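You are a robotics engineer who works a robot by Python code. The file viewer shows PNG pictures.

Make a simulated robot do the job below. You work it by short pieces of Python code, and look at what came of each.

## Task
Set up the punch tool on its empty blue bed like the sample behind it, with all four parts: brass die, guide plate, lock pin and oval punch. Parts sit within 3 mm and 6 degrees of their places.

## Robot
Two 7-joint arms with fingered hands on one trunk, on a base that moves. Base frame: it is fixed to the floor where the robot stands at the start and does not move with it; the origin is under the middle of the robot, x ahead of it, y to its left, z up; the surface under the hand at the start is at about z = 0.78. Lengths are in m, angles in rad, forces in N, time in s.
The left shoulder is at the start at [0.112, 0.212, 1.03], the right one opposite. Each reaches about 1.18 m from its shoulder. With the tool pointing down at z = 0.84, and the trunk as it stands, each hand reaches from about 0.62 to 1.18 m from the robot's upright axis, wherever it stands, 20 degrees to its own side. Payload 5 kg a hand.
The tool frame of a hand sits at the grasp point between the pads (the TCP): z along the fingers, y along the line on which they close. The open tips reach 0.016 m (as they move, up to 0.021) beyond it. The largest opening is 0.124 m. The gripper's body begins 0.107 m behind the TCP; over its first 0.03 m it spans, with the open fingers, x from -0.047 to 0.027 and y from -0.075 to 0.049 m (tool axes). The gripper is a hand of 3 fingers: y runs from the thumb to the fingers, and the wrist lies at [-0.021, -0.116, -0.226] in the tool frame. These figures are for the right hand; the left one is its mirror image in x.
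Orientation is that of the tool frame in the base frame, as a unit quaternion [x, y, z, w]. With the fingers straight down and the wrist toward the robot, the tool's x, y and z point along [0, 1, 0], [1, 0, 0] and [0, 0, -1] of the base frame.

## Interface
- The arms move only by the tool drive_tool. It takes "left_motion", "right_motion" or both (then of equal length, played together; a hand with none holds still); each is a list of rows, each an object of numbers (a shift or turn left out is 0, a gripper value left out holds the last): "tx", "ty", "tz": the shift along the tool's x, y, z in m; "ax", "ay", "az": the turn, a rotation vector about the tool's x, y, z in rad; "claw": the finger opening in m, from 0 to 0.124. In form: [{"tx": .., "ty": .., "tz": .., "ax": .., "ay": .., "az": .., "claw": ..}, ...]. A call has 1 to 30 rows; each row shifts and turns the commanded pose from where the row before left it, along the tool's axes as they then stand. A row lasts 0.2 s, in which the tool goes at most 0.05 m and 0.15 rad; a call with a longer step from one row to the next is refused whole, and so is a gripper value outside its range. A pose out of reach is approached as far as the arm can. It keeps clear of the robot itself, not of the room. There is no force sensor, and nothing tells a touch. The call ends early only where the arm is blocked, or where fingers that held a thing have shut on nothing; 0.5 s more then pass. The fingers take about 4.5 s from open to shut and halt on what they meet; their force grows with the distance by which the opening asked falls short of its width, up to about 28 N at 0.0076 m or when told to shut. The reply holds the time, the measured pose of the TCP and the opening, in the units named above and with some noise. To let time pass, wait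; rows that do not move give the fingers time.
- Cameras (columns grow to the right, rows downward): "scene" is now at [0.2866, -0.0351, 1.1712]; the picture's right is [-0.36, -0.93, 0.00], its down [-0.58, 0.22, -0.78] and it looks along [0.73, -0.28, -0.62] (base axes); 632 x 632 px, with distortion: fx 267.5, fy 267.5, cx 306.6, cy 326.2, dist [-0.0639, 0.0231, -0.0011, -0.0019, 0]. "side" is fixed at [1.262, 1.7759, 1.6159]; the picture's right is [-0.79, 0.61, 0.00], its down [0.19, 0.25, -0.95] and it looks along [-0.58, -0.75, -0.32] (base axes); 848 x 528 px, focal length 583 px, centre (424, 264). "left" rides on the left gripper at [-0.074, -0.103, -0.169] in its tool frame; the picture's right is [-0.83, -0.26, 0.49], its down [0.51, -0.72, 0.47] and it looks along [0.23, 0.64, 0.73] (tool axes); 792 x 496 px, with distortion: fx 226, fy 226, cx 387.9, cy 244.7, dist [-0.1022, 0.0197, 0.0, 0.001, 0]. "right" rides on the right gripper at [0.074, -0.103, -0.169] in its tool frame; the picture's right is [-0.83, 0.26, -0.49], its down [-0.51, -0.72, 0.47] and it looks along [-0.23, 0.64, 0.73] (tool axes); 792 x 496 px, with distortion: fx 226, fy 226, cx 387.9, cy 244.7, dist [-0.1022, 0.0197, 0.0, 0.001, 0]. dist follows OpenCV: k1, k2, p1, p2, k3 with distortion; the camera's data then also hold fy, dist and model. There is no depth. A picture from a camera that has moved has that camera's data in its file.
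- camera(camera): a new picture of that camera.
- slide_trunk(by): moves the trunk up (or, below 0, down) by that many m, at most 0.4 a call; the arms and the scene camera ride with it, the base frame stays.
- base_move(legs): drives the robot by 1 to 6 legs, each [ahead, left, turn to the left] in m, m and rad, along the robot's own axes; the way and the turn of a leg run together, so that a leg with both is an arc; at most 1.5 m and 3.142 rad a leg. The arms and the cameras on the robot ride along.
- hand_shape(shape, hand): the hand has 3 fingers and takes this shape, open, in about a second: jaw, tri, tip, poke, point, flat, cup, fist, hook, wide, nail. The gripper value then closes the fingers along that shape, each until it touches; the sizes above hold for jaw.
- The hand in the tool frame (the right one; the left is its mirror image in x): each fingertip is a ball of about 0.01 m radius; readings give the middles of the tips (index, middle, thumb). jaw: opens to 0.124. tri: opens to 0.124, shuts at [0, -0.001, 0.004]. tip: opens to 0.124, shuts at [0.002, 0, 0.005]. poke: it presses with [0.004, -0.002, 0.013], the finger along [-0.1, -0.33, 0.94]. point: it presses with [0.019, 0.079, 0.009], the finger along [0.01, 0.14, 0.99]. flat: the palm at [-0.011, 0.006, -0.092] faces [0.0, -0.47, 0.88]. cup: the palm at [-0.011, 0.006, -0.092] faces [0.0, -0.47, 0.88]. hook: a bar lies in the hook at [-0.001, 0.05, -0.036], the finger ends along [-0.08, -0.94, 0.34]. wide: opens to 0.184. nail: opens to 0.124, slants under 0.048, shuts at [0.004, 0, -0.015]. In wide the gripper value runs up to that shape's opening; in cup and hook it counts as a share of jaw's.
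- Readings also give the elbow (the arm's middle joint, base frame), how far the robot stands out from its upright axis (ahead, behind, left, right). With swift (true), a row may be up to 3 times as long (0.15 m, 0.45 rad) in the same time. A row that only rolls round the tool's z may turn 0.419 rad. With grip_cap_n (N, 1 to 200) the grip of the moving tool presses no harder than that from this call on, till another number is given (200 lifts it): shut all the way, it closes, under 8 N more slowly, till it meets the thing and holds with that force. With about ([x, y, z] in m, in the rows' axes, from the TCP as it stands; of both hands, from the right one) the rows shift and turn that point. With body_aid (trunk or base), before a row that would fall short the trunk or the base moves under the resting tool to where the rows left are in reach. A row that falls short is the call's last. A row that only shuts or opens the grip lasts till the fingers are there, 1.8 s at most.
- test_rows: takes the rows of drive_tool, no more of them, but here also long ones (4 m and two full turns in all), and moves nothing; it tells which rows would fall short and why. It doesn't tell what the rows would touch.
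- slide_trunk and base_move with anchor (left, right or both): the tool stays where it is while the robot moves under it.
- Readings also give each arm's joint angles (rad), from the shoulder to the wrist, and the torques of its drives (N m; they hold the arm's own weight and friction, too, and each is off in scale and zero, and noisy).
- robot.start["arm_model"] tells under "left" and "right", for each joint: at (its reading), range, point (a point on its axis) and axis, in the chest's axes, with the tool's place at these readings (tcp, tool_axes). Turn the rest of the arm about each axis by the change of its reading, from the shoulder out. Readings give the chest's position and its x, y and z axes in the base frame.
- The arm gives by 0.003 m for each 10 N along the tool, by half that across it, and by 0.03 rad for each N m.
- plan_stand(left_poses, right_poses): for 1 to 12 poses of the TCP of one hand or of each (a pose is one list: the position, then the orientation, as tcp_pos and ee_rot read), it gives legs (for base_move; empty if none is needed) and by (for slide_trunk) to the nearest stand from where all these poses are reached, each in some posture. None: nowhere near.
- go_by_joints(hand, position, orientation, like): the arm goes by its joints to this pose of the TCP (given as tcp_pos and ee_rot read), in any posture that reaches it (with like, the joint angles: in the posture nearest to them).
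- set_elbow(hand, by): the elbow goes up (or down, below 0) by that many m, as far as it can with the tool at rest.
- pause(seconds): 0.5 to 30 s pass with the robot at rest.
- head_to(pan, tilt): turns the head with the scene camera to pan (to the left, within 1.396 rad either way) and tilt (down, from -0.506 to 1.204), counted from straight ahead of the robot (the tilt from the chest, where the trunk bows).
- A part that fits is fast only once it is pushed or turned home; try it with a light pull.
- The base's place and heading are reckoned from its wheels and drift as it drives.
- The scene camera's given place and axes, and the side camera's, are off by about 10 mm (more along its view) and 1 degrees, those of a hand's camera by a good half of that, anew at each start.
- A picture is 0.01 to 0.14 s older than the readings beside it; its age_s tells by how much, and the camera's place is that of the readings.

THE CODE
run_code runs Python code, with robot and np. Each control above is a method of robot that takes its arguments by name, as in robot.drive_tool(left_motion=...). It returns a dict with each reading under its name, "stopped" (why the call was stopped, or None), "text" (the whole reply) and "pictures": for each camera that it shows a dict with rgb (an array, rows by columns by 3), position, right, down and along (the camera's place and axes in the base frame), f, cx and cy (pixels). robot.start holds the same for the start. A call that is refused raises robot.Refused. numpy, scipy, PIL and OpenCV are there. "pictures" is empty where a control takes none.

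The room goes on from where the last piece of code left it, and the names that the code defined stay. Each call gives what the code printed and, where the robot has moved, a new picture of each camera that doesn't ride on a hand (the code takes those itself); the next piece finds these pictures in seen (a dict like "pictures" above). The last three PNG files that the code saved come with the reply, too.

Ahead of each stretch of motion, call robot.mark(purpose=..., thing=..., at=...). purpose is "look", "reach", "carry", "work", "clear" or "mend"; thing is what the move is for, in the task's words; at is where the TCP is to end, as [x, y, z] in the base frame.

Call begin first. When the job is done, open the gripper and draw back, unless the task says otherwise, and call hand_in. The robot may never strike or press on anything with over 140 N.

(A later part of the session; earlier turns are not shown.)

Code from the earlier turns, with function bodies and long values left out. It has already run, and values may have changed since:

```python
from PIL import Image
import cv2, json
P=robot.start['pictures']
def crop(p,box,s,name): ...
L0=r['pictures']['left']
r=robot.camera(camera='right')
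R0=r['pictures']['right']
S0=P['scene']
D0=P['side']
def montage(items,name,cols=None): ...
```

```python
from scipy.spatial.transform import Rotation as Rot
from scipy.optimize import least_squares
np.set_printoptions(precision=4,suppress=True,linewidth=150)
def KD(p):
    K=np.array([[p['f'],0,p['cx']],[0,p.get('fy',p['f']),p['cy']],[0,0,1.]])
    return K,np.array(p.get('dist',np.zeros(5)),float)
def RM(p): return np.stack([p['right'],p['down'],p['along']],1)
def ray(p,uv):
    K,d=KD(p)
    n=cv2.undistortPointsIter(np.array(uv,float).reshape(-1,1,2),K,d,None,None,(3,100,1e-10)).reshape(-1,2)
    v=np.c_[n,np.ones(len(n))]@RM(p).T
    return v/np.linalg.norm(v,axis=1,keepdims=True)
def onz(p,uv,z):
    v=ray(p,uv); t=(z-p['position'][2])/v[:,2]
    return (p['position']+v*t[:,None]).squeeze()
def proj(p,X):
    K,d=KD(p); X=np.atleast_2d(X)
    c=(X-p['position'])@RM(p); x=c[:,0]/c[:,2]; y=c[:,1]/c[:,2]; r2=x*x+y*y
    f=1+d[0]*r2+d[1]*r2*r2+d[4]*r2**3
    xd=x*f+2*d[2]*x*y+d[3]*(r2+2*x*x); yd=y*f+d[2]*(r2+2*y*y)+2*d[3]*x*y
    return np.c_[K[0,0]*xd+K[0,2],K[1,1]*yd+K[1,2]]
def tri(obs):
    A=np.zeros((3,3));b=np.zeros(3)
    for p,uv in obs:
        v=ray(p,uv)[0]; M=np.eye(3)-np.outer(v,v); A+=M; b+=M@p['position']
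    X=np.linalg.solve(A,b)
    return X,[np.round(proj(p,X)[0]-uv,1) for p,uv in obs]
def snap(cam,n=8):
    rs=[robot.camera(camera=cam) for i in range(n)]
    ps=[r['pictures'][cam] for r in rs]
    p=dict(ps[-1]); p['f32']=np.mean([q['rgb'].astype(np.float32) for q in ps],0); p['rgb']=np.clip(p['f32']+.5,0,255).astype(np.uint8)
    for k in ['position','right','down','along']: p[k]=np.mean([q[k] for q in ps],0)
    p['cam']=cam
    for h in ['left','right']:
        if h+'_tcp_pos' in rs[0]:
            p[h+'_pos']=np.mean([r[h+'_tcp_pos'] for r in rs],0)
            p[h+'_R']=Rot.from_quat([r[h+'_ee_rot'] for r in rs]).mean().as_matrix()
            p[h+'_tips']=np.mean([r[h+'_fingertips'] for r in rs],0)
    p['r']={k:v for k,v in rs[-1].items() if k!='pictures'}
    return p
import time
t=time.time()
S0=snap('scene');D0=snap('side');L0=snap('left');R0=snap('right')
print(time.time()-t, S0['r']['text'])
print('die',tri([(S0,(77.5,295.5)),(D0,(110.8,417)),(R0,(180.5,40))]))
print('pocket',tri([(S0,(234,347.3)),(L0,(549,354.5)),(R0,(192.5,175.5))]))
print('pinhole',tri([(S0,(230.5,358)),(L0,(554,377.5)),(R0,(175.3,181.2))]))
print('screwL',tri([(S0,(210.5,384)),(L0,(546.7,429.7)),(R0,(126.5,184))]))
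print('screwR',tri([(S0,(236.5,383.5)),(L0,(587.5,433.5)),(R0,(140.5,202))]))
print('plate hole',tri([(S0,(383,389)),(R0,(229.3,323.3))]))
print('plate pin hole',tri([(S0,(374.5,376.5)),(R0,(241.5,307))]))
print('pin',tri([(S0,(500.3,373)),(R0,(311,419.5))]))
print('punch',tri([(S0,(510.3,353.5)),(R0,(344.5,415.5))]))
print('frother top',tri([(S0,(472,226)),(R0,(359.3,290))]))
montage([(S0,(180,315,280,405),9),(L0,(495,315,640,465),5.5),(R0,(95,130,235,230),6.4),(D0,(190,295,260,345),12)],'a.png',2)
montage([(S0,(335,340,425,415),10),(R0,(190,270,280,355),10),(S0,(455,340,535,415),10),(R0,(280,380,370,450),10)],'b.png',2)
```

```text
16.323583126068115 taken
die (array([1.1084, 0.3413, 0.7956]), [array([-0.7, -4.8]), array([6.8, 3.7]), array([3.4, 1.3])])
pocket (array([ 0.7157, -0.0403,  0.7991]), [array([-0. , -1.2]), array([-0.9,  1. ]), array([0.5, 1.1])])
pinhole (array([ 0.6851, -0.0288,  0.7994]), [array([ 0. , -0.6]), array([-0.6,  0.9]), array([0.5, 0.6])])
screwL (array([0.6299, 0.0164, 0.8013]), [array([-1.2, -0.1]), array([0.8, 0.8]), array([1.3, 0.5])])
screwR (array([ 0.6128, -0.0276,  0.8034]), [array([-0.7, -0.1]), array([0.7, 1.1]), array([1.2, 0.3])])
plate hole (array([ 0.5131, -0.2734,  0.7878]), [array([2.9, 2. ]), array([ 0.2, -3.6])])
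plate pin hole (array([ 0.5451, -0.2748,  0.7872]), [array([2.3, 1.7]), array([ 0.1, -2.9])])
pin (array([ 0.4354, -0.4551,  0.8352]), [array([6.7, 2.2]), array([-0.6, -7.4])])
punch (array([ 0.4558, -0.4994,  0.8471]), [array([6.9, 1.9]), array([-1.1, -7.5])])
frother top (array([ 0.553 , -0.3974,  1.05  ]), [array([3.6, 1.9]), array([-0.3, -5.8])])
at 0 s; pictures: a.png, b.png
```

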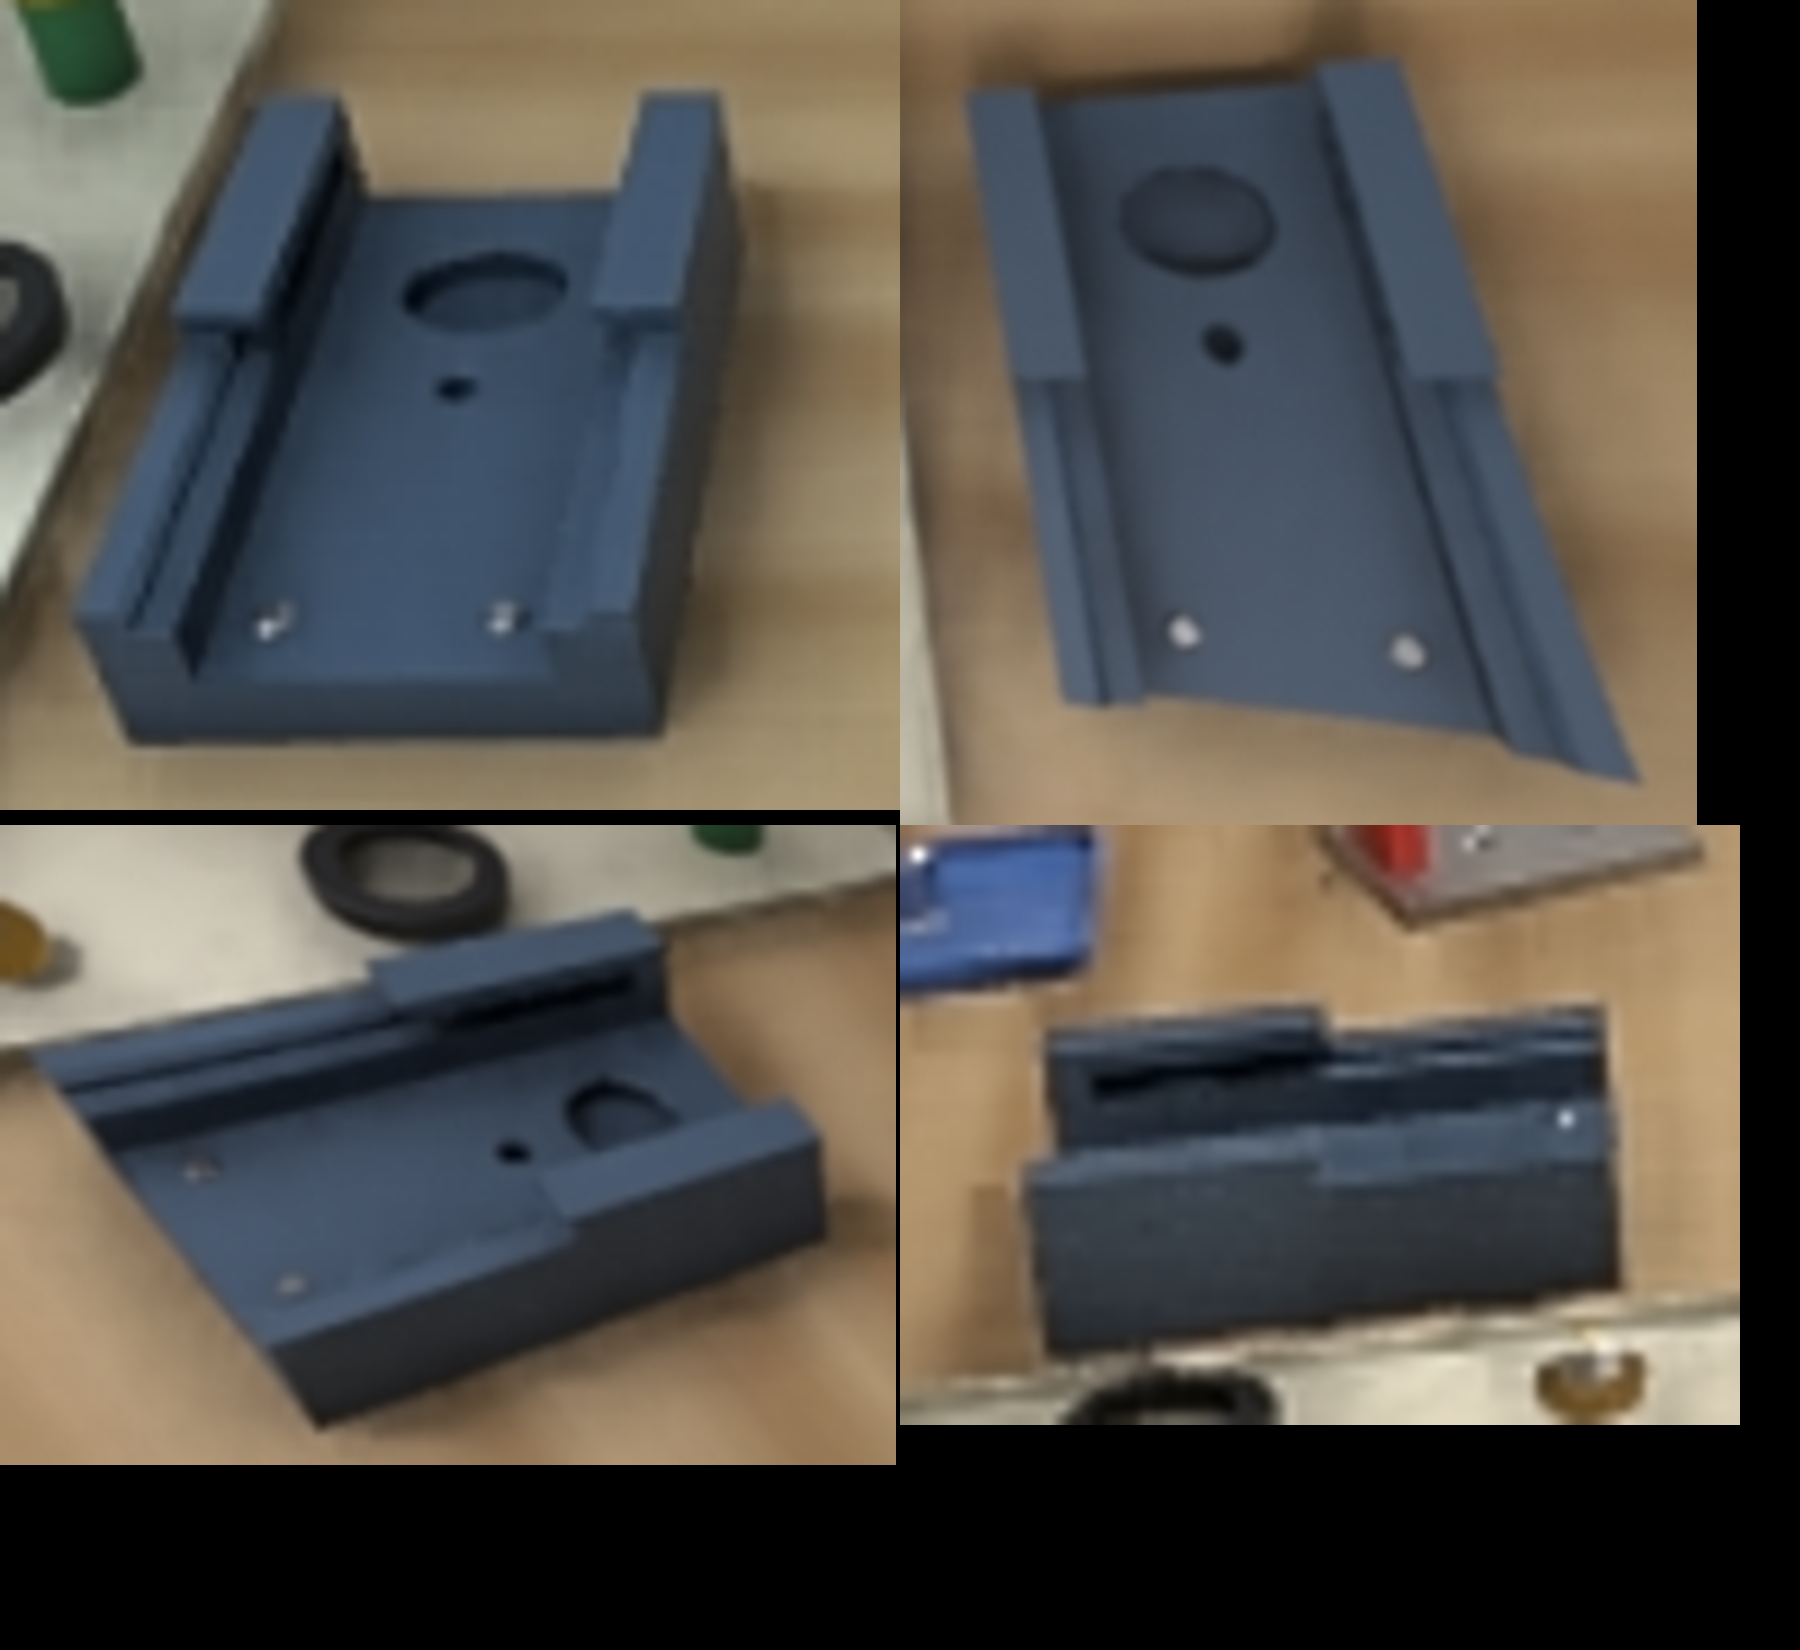

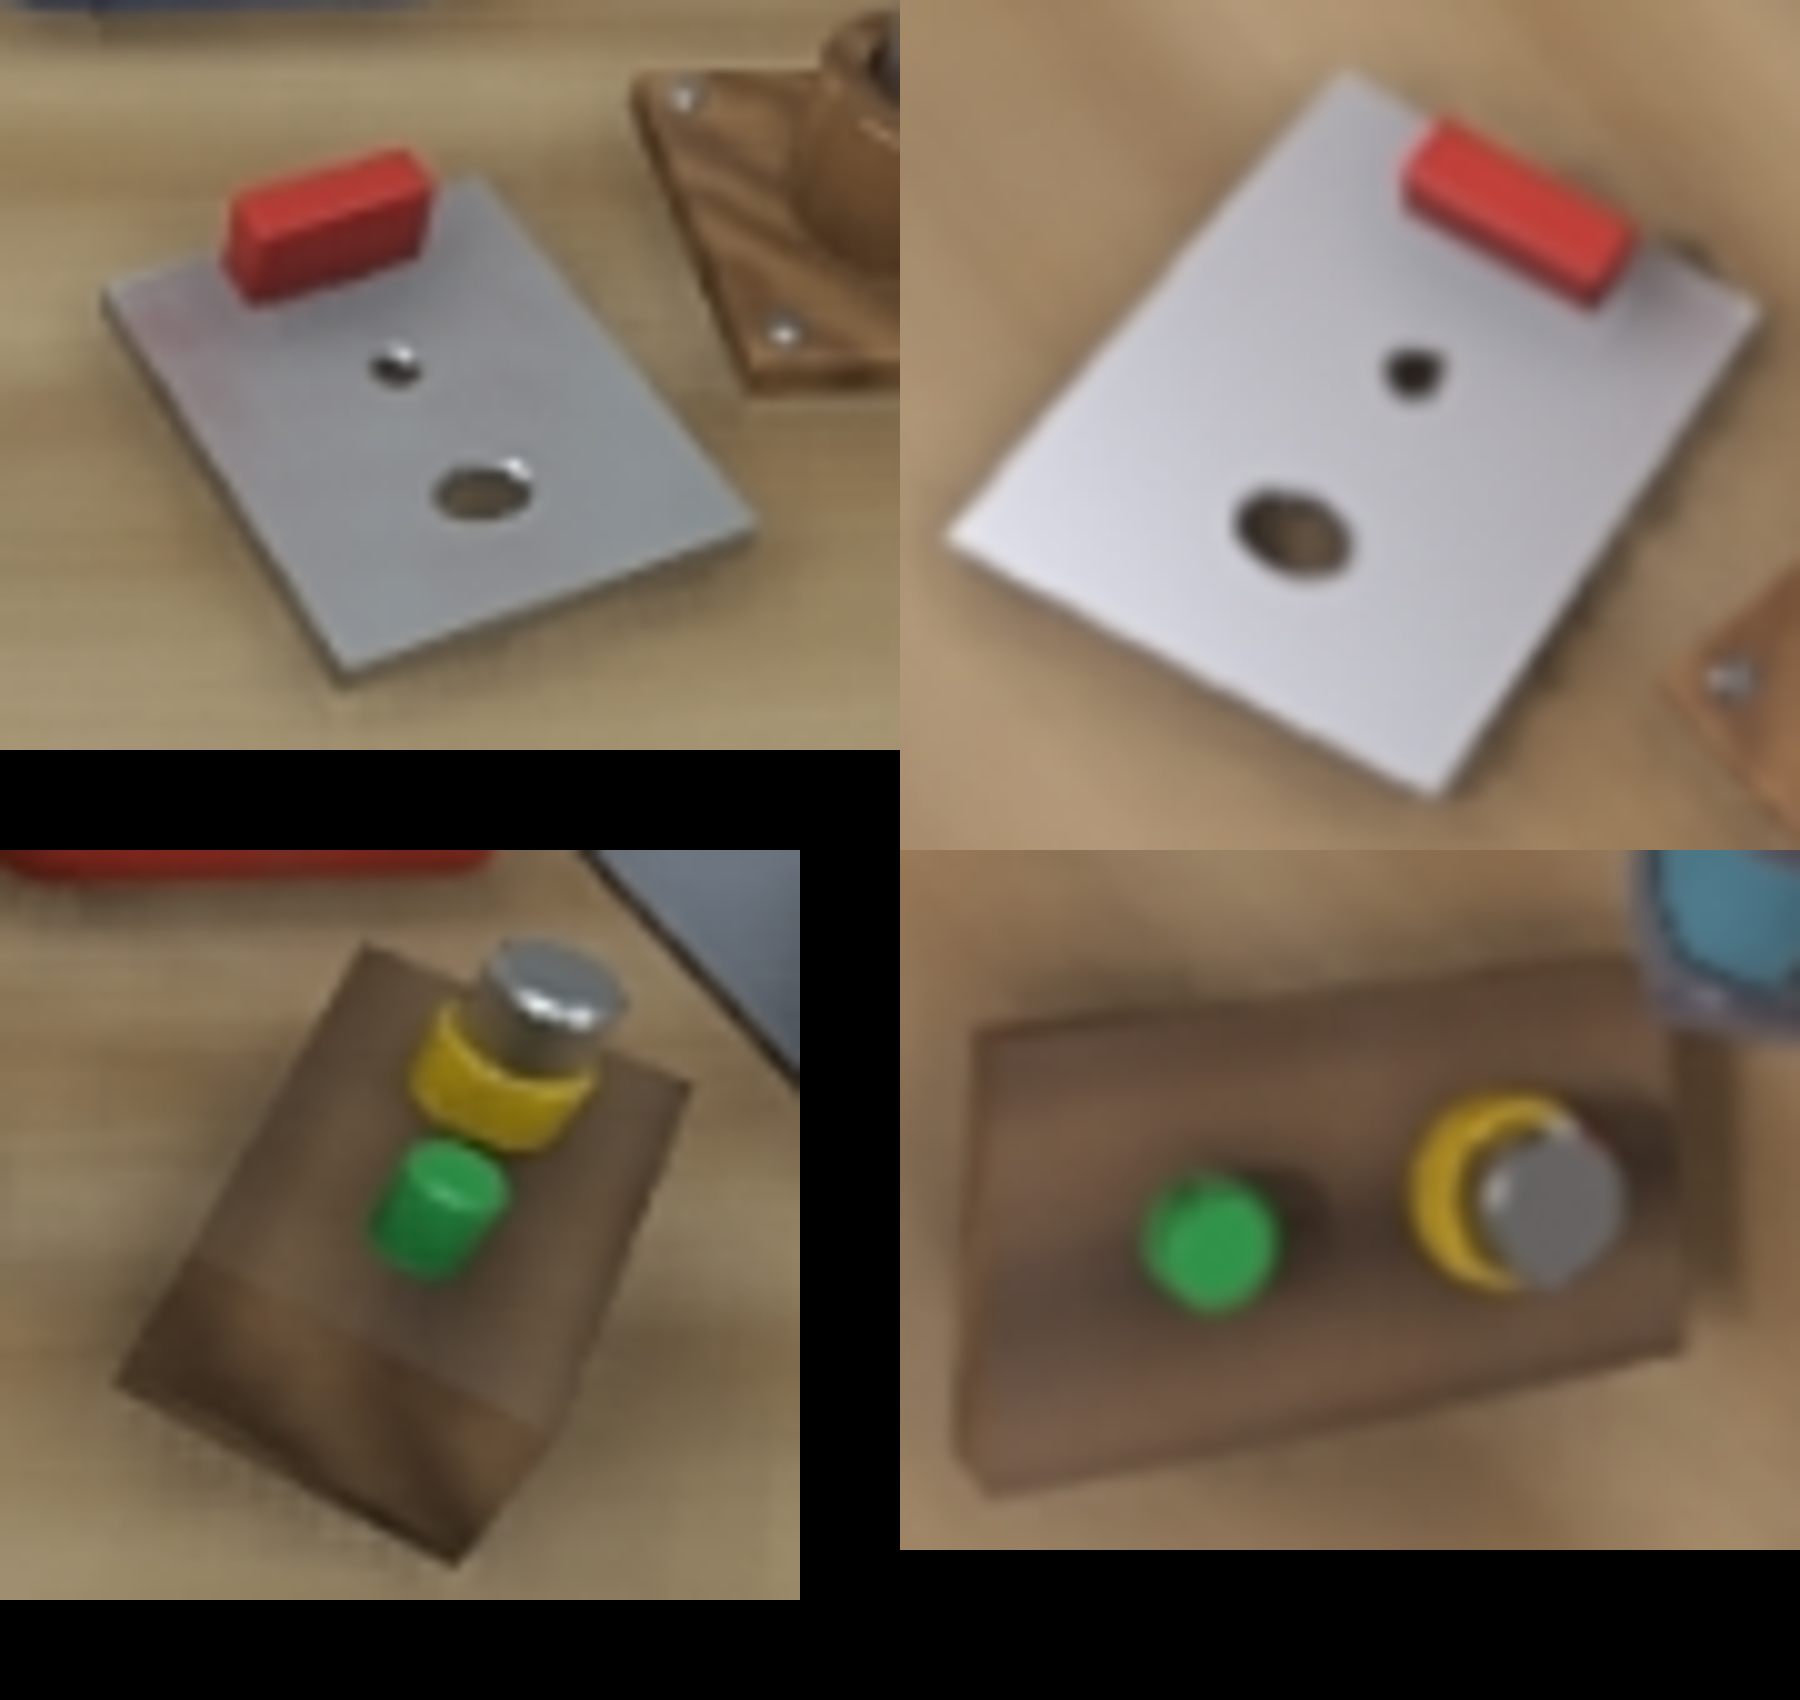

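```python
def rect(p,c,z,half,yaw=0,res=0.00025,grid=0.01):
    n=int(2*half/res); a=(np.arange(n)-n/2+.5)*res
    U,V=np.meshgrid(-a,-a,indexing='ij')  # up = ahead, left = left
    cs,sn=np.cos(yaw),np.sin(yaw)
    X=np.c_[c[0]+cs*U.ravel()-sn*V.ravel(),c[1]+sn*U.ravel()+cs*V.ravel(),np.full(n*n,z)]
    uv=proj(p,X).astype(np.float32).reshape(n,n,2)
    im=cv2.remap(p['rgb'],uv[...,0]-PO,uv[...,1]-PO,cv2.INTER_CUBIC)
    if grid:
        k=int(half/grid)
        for i in range(-k,k+1):
            for j in range(-k,k+1):
                cv2.circle(im,(int(n/2+i*grid/res),int(n/2+j*grid/res)),3 if i==j==0 else 1,(255,255,0),-1)
    return im
PO=0.0
def show(ims,name,cols=None):
    montage([(i,(0,0,i.shape[1],i.shape[0]),1) for i in ims],name,cols)
show([rect(p,(0.68,-0.027),0.799,0.1,-0.367,0.0003) for p in (S0,L0,R0)],'a.png')
show([rect(p,(0.54,-0.275),0.787,0.08,0,0.0002) for p in (S0,R0)],'b.png')
show([rect(p,(1.108,0.341),0.80,0.06,0,0.0002) for p in (S0,D0,R0)],'c.png')
```

```text
at 0 s; pictures: a.png, b.png, c.png
```

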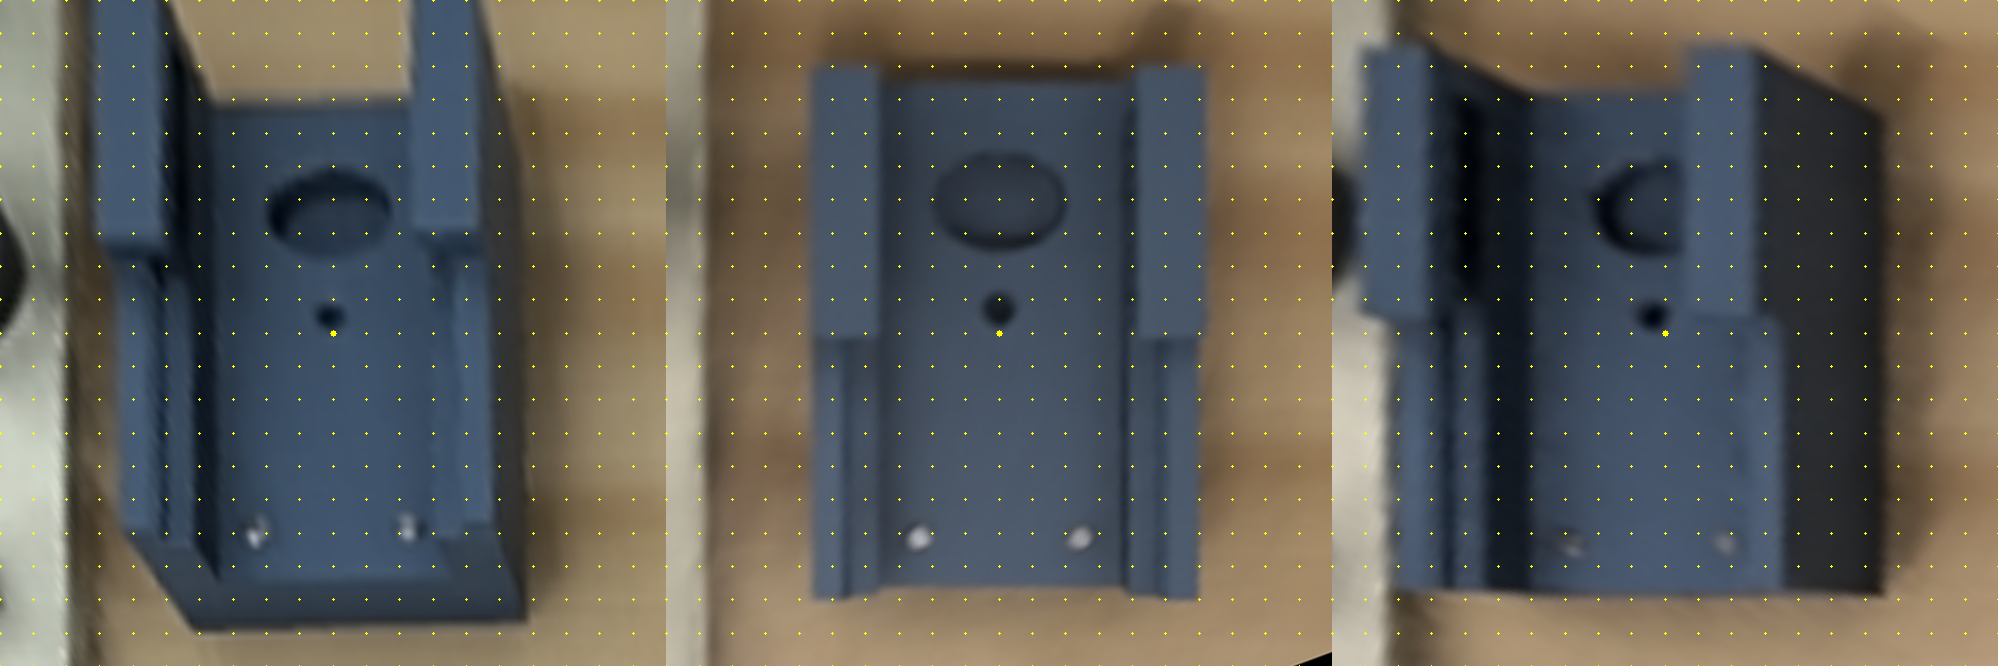

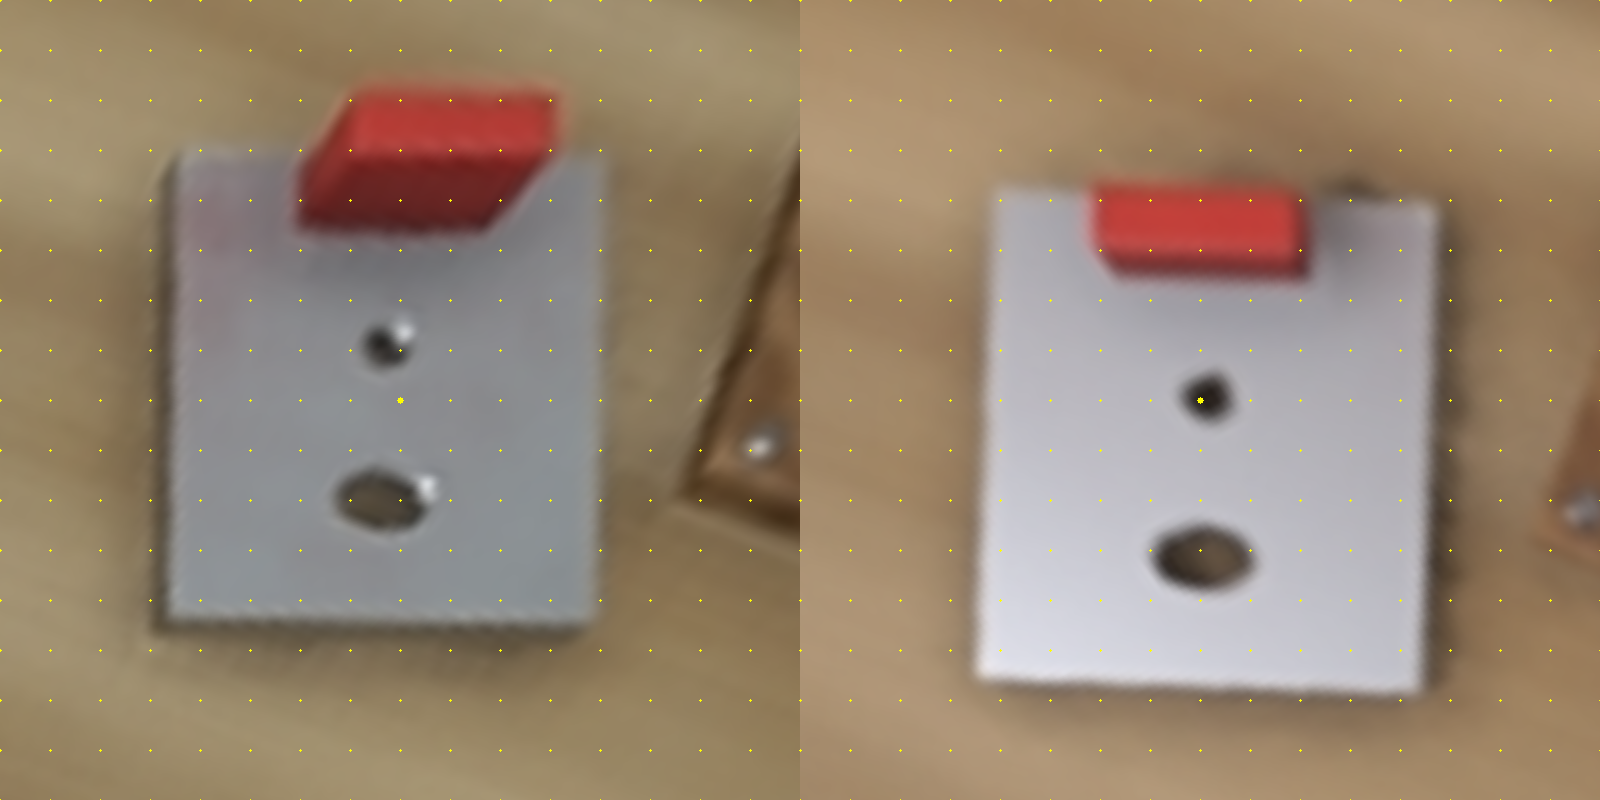

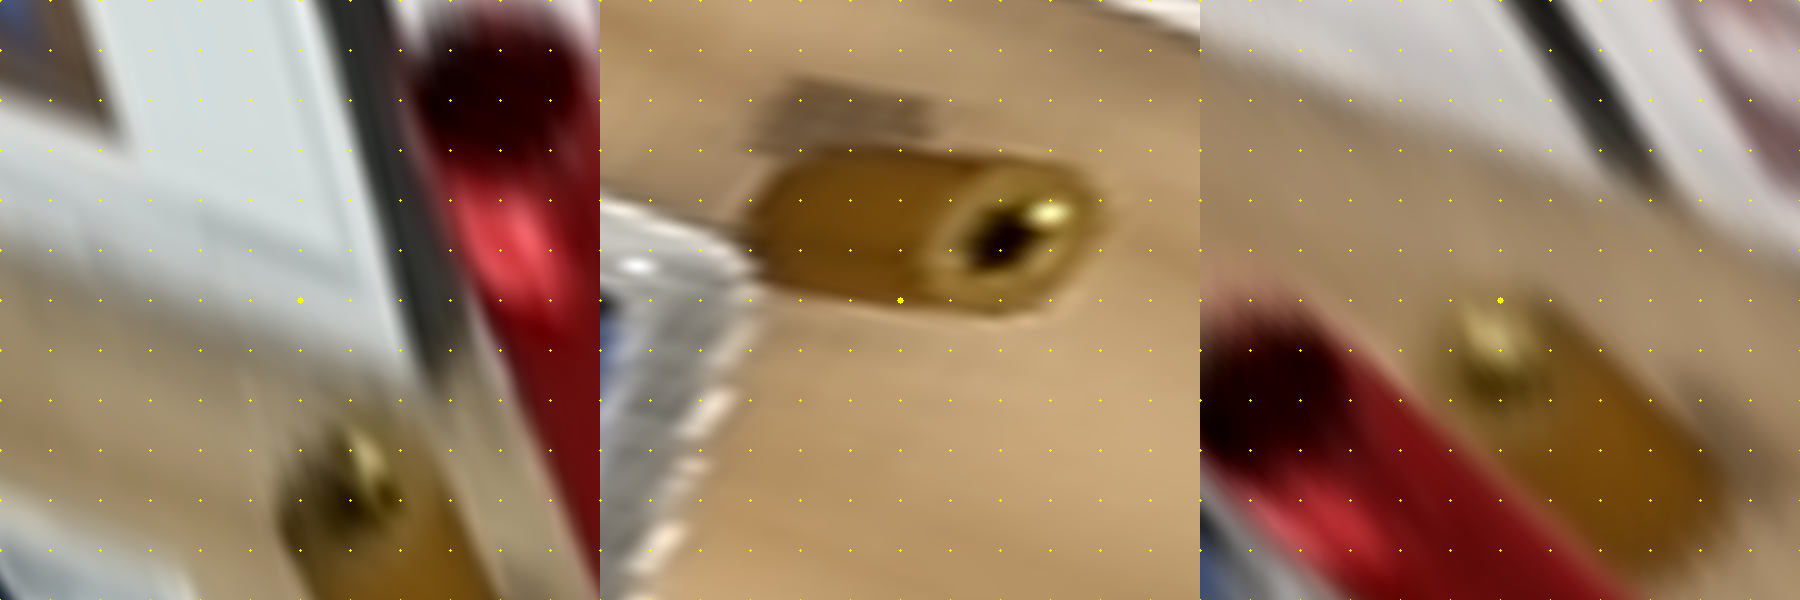

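```python
def zoom(p,box,s,step=10,pts=None,lines=None,gain=1.0,gamma=1.0):
    x0,y0,x1,y1=box
    W,H=int((x1-x0)*s),int((y1-y0)*s)
    u,v=np.meshgrid(x0+np.arange(W)/s,y0+np.arange(H)/s)
    src=p.get('f32',p['rgb']).astype(np.float32)
    im=cv2.remap(src,u.astype(np.float32),v.astype(np.float32),cv2.INTER_CUBIC)
    im=(np.clip(im*gain/255,0,1)**gamma*255).astype(np.uint8)
    if step:
        for x in range(int(np.ceil(x0/step))*step,int(x1),step):
            X=int((x-x0)*s); cv2.line(im,(X,0),(X,6),(255,255,0),1); cv2.putText(im,str(x),(X+2,16),0,0.4,(255,255,0),1)
        for y in range(int(np.ceil(y0/step))*step,int(y1),step):
            Y=int((y-y0)*s); cv2.line(im,(0,Y),(6,Y),(255,255,0),1); cv2.putText(im,str(y),(8,Y+4),0,0.4,(255,255,0),1)
    if pts is not None:
        for q in pts: cv2.drawMarker(im,(int(round((q[0]-x0)*s)),int(round((q[1]-y0)*s))),(255,0,255),cv2.MARKER_CROSS,9,1)
    if lines is not None:
        for l in lines:
            q=np.round((np.array(l)-[x0,y0])*s*16).astype(np.int32); cv2.polylines(im,[q],False,(255,0,255),1,cv2.LINE_AA,4)
    return im
def save(im,n): Image.fromarray(im).save(n)
save(zoom(S0,(0,170,320,460),5,20),'a.png')
save(zoom(S0,(312,170,632,460),5,20),'b.png')
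save(zoom(D0,(0,180,320,500),5,20),'c.png')
```

```text
at 0 s; pictures: a.png, b.png, c.png
```

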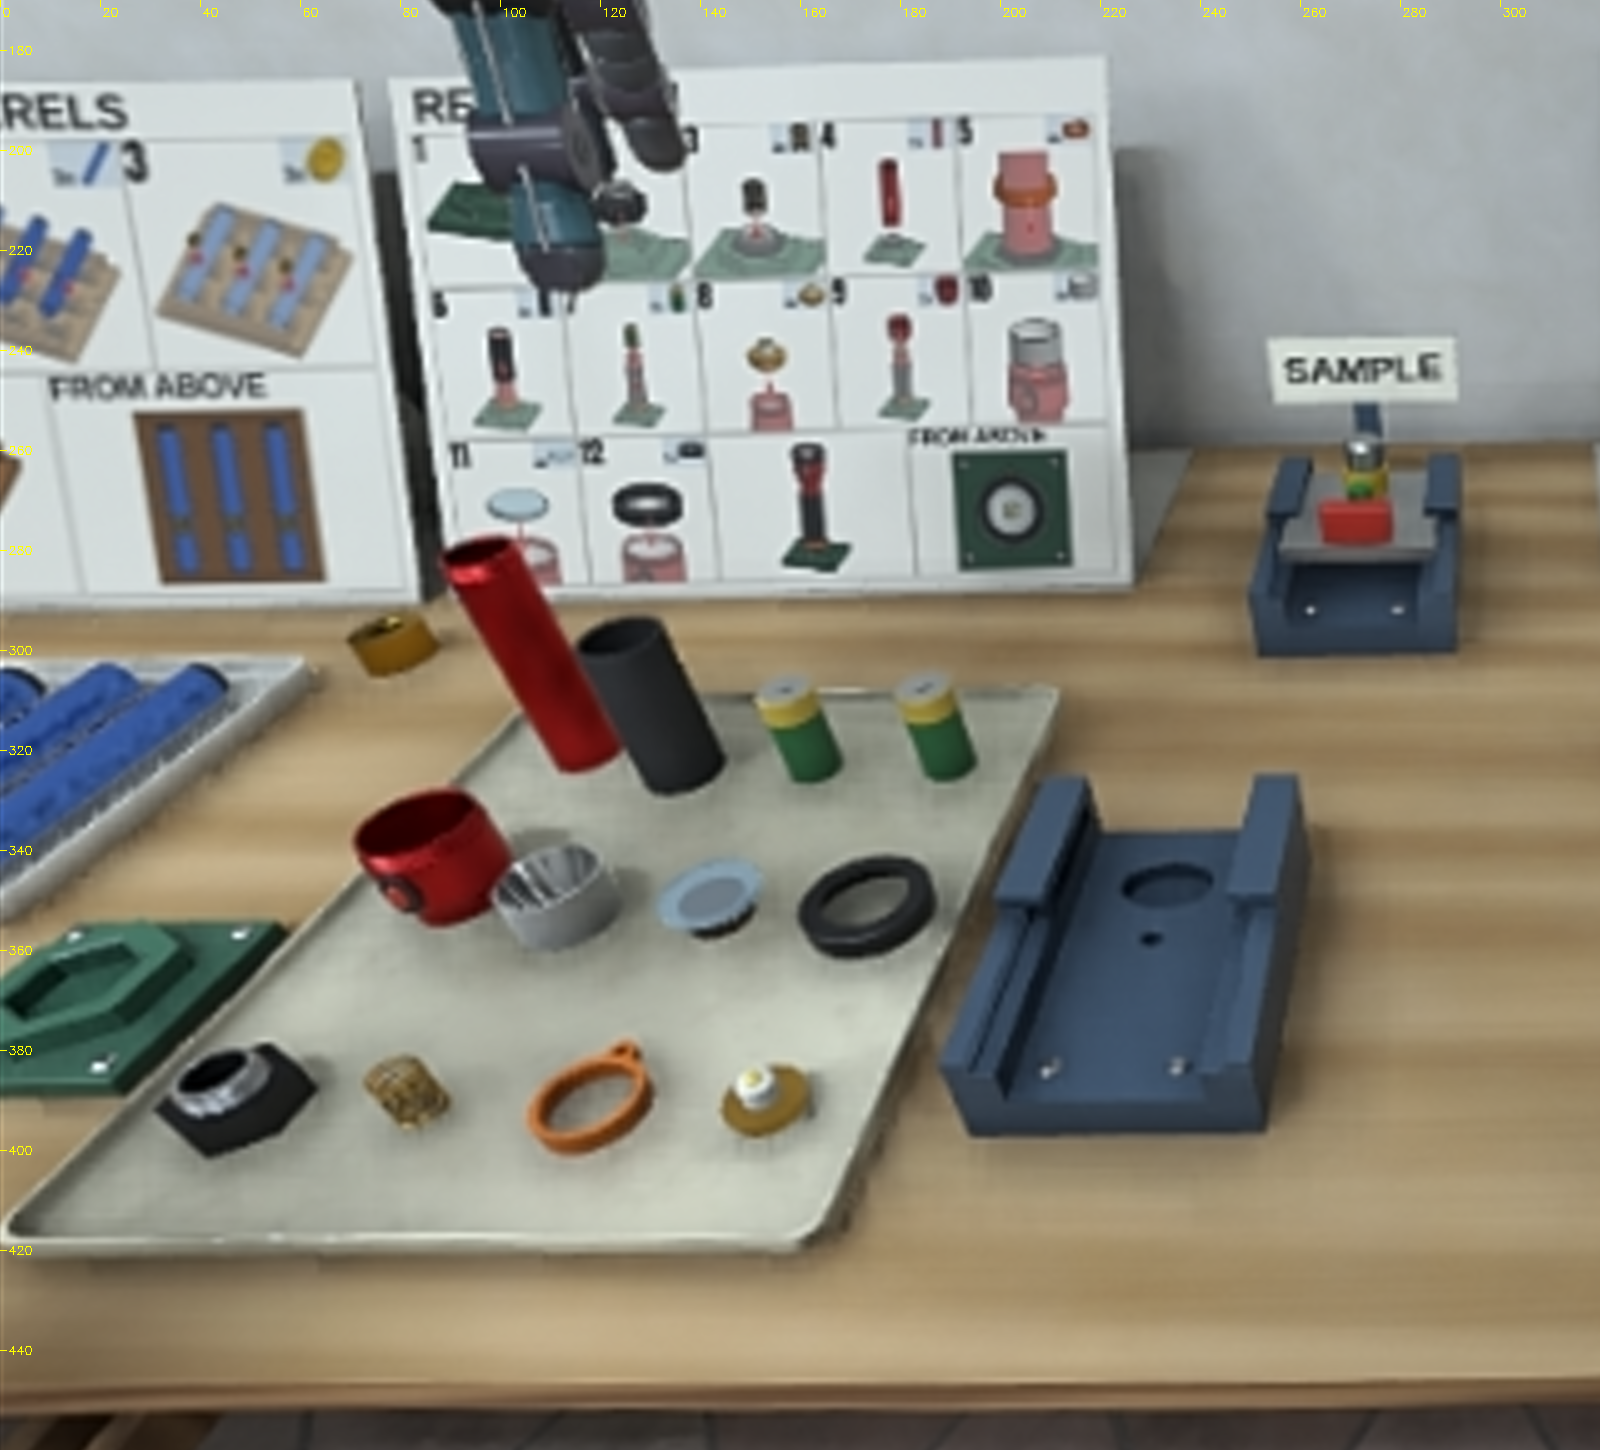

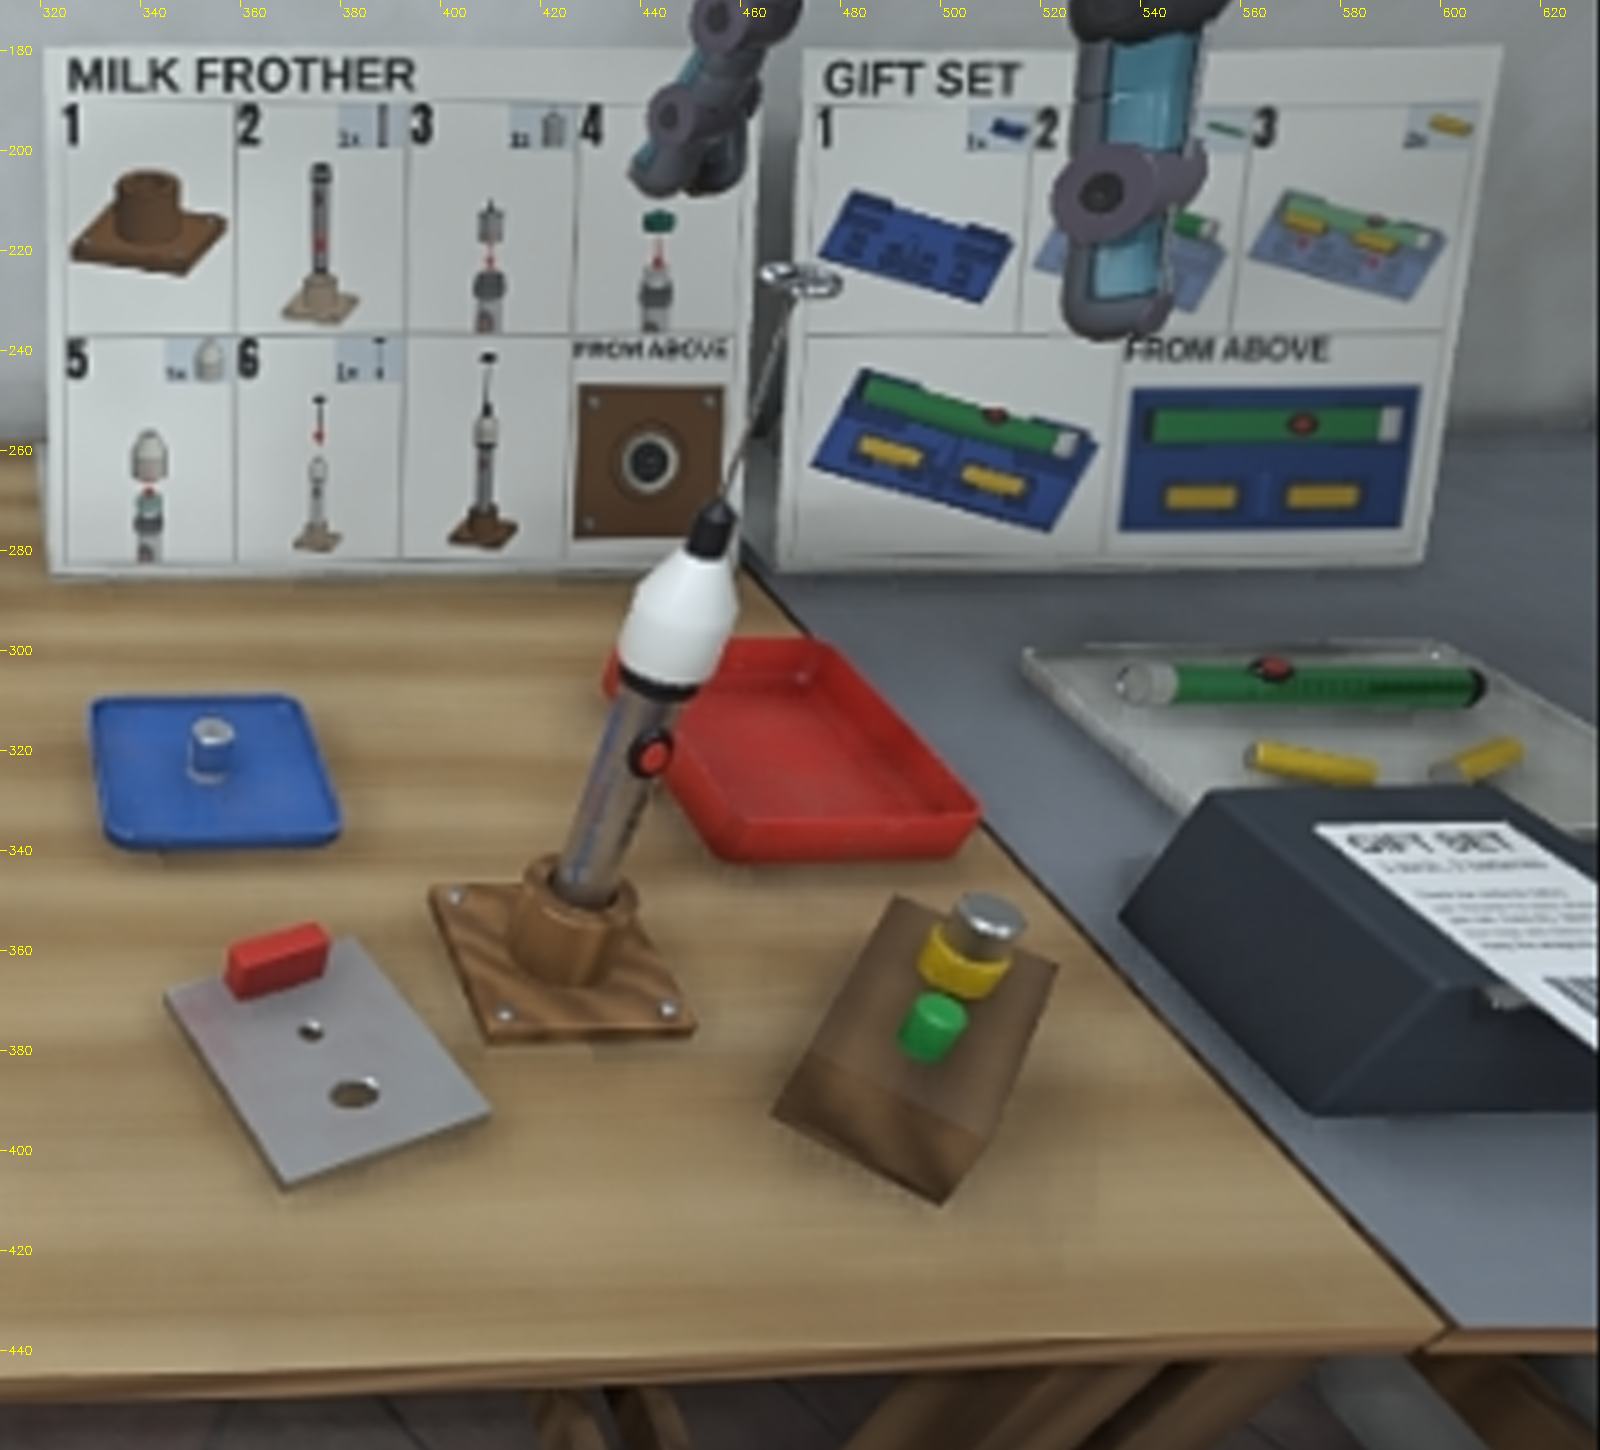

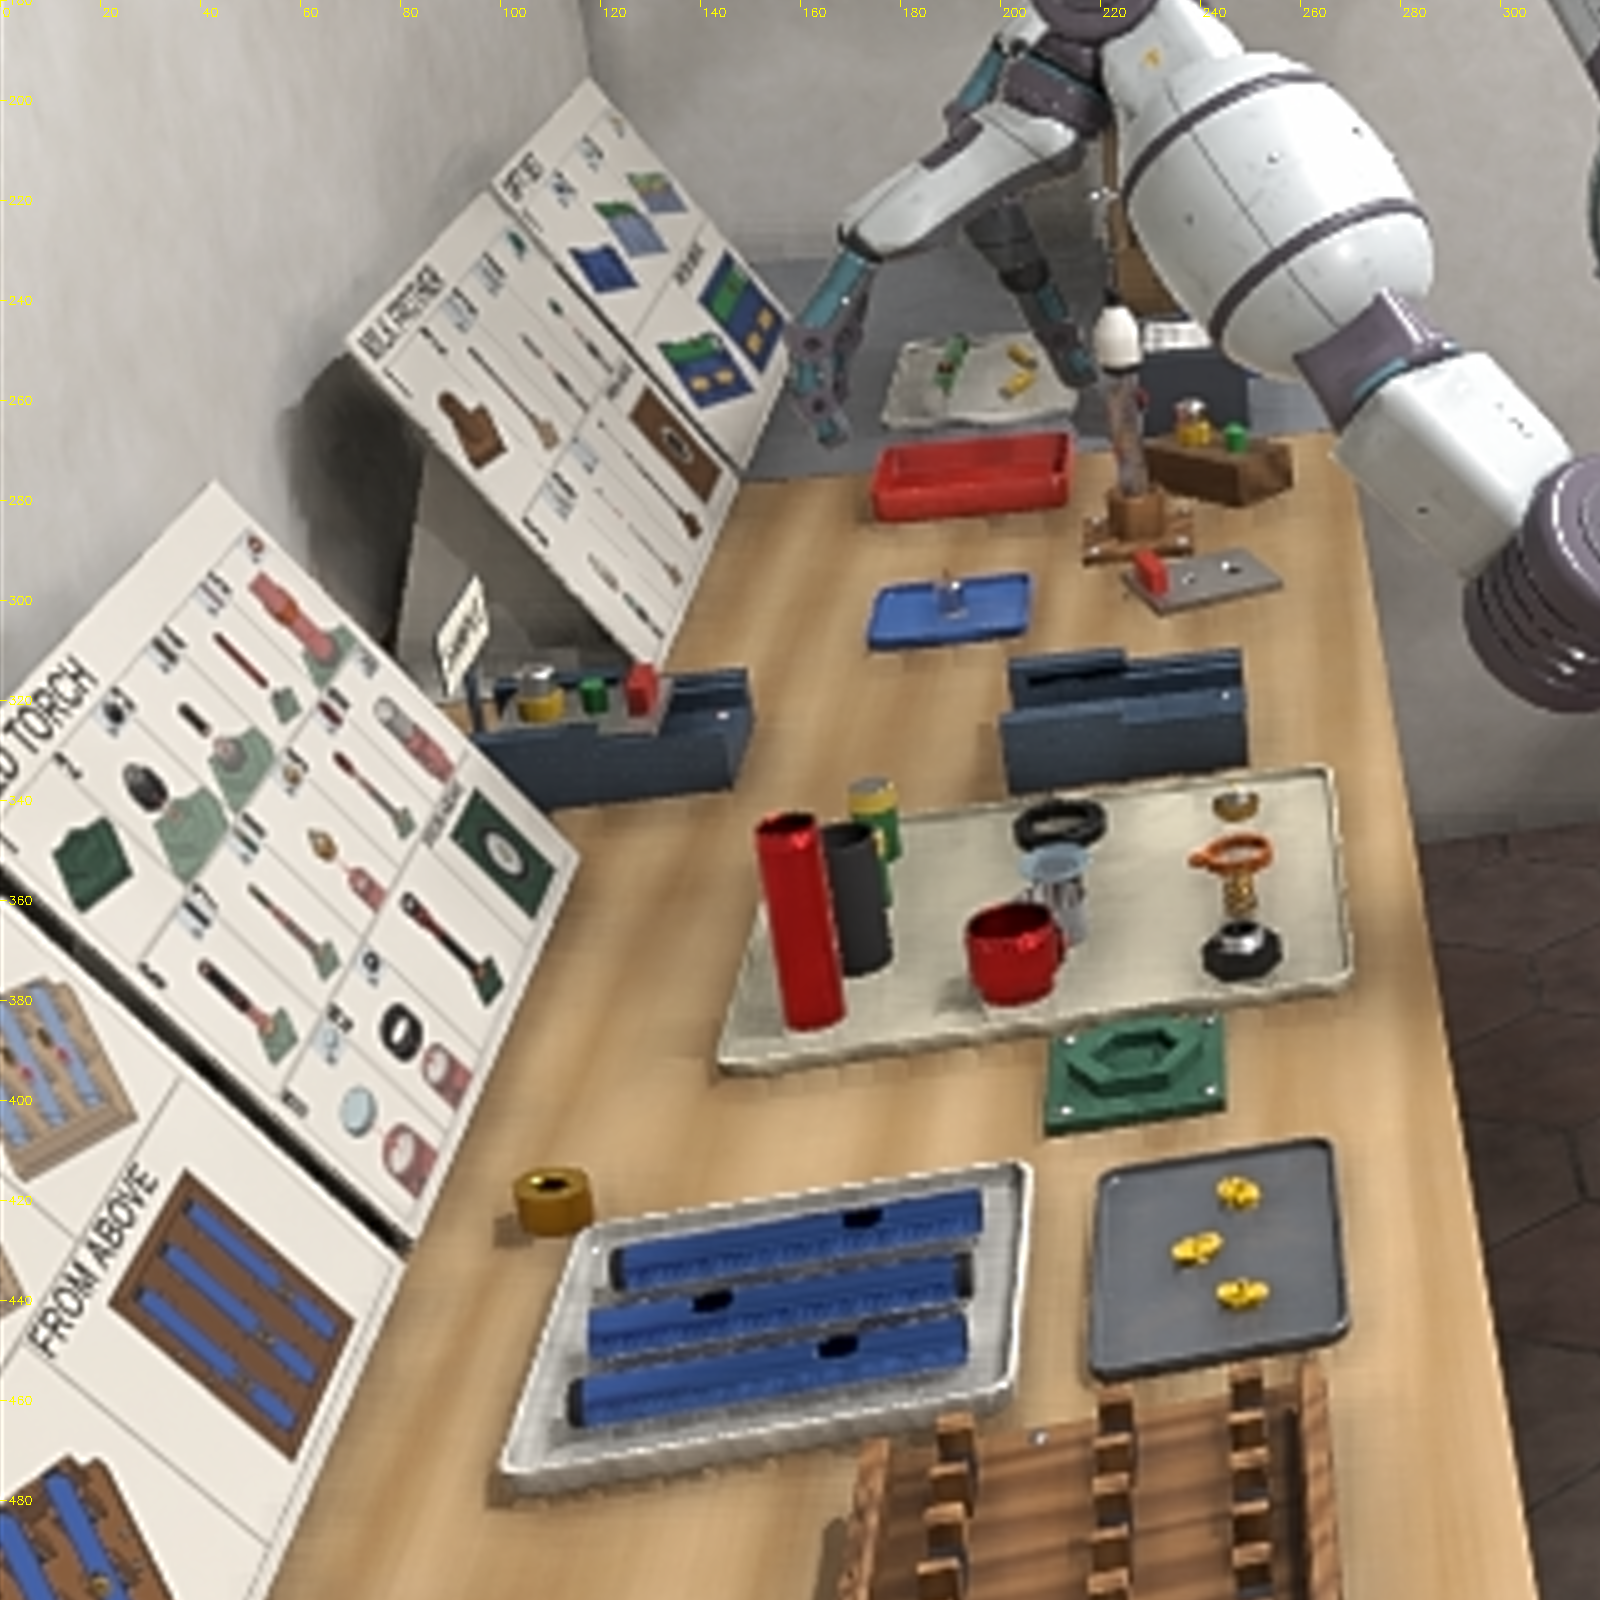

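```python
save(zoom(R0,(0,0,360,300),5,20),'a.png')
save(zoom(R0,(180,100,560,490),4,20),'b.png')
save(zoom(L0,(280,80,760,490),4,20),'c.png')
```

```text
at 0 s; pictures: a.png, b.png, c.png
```

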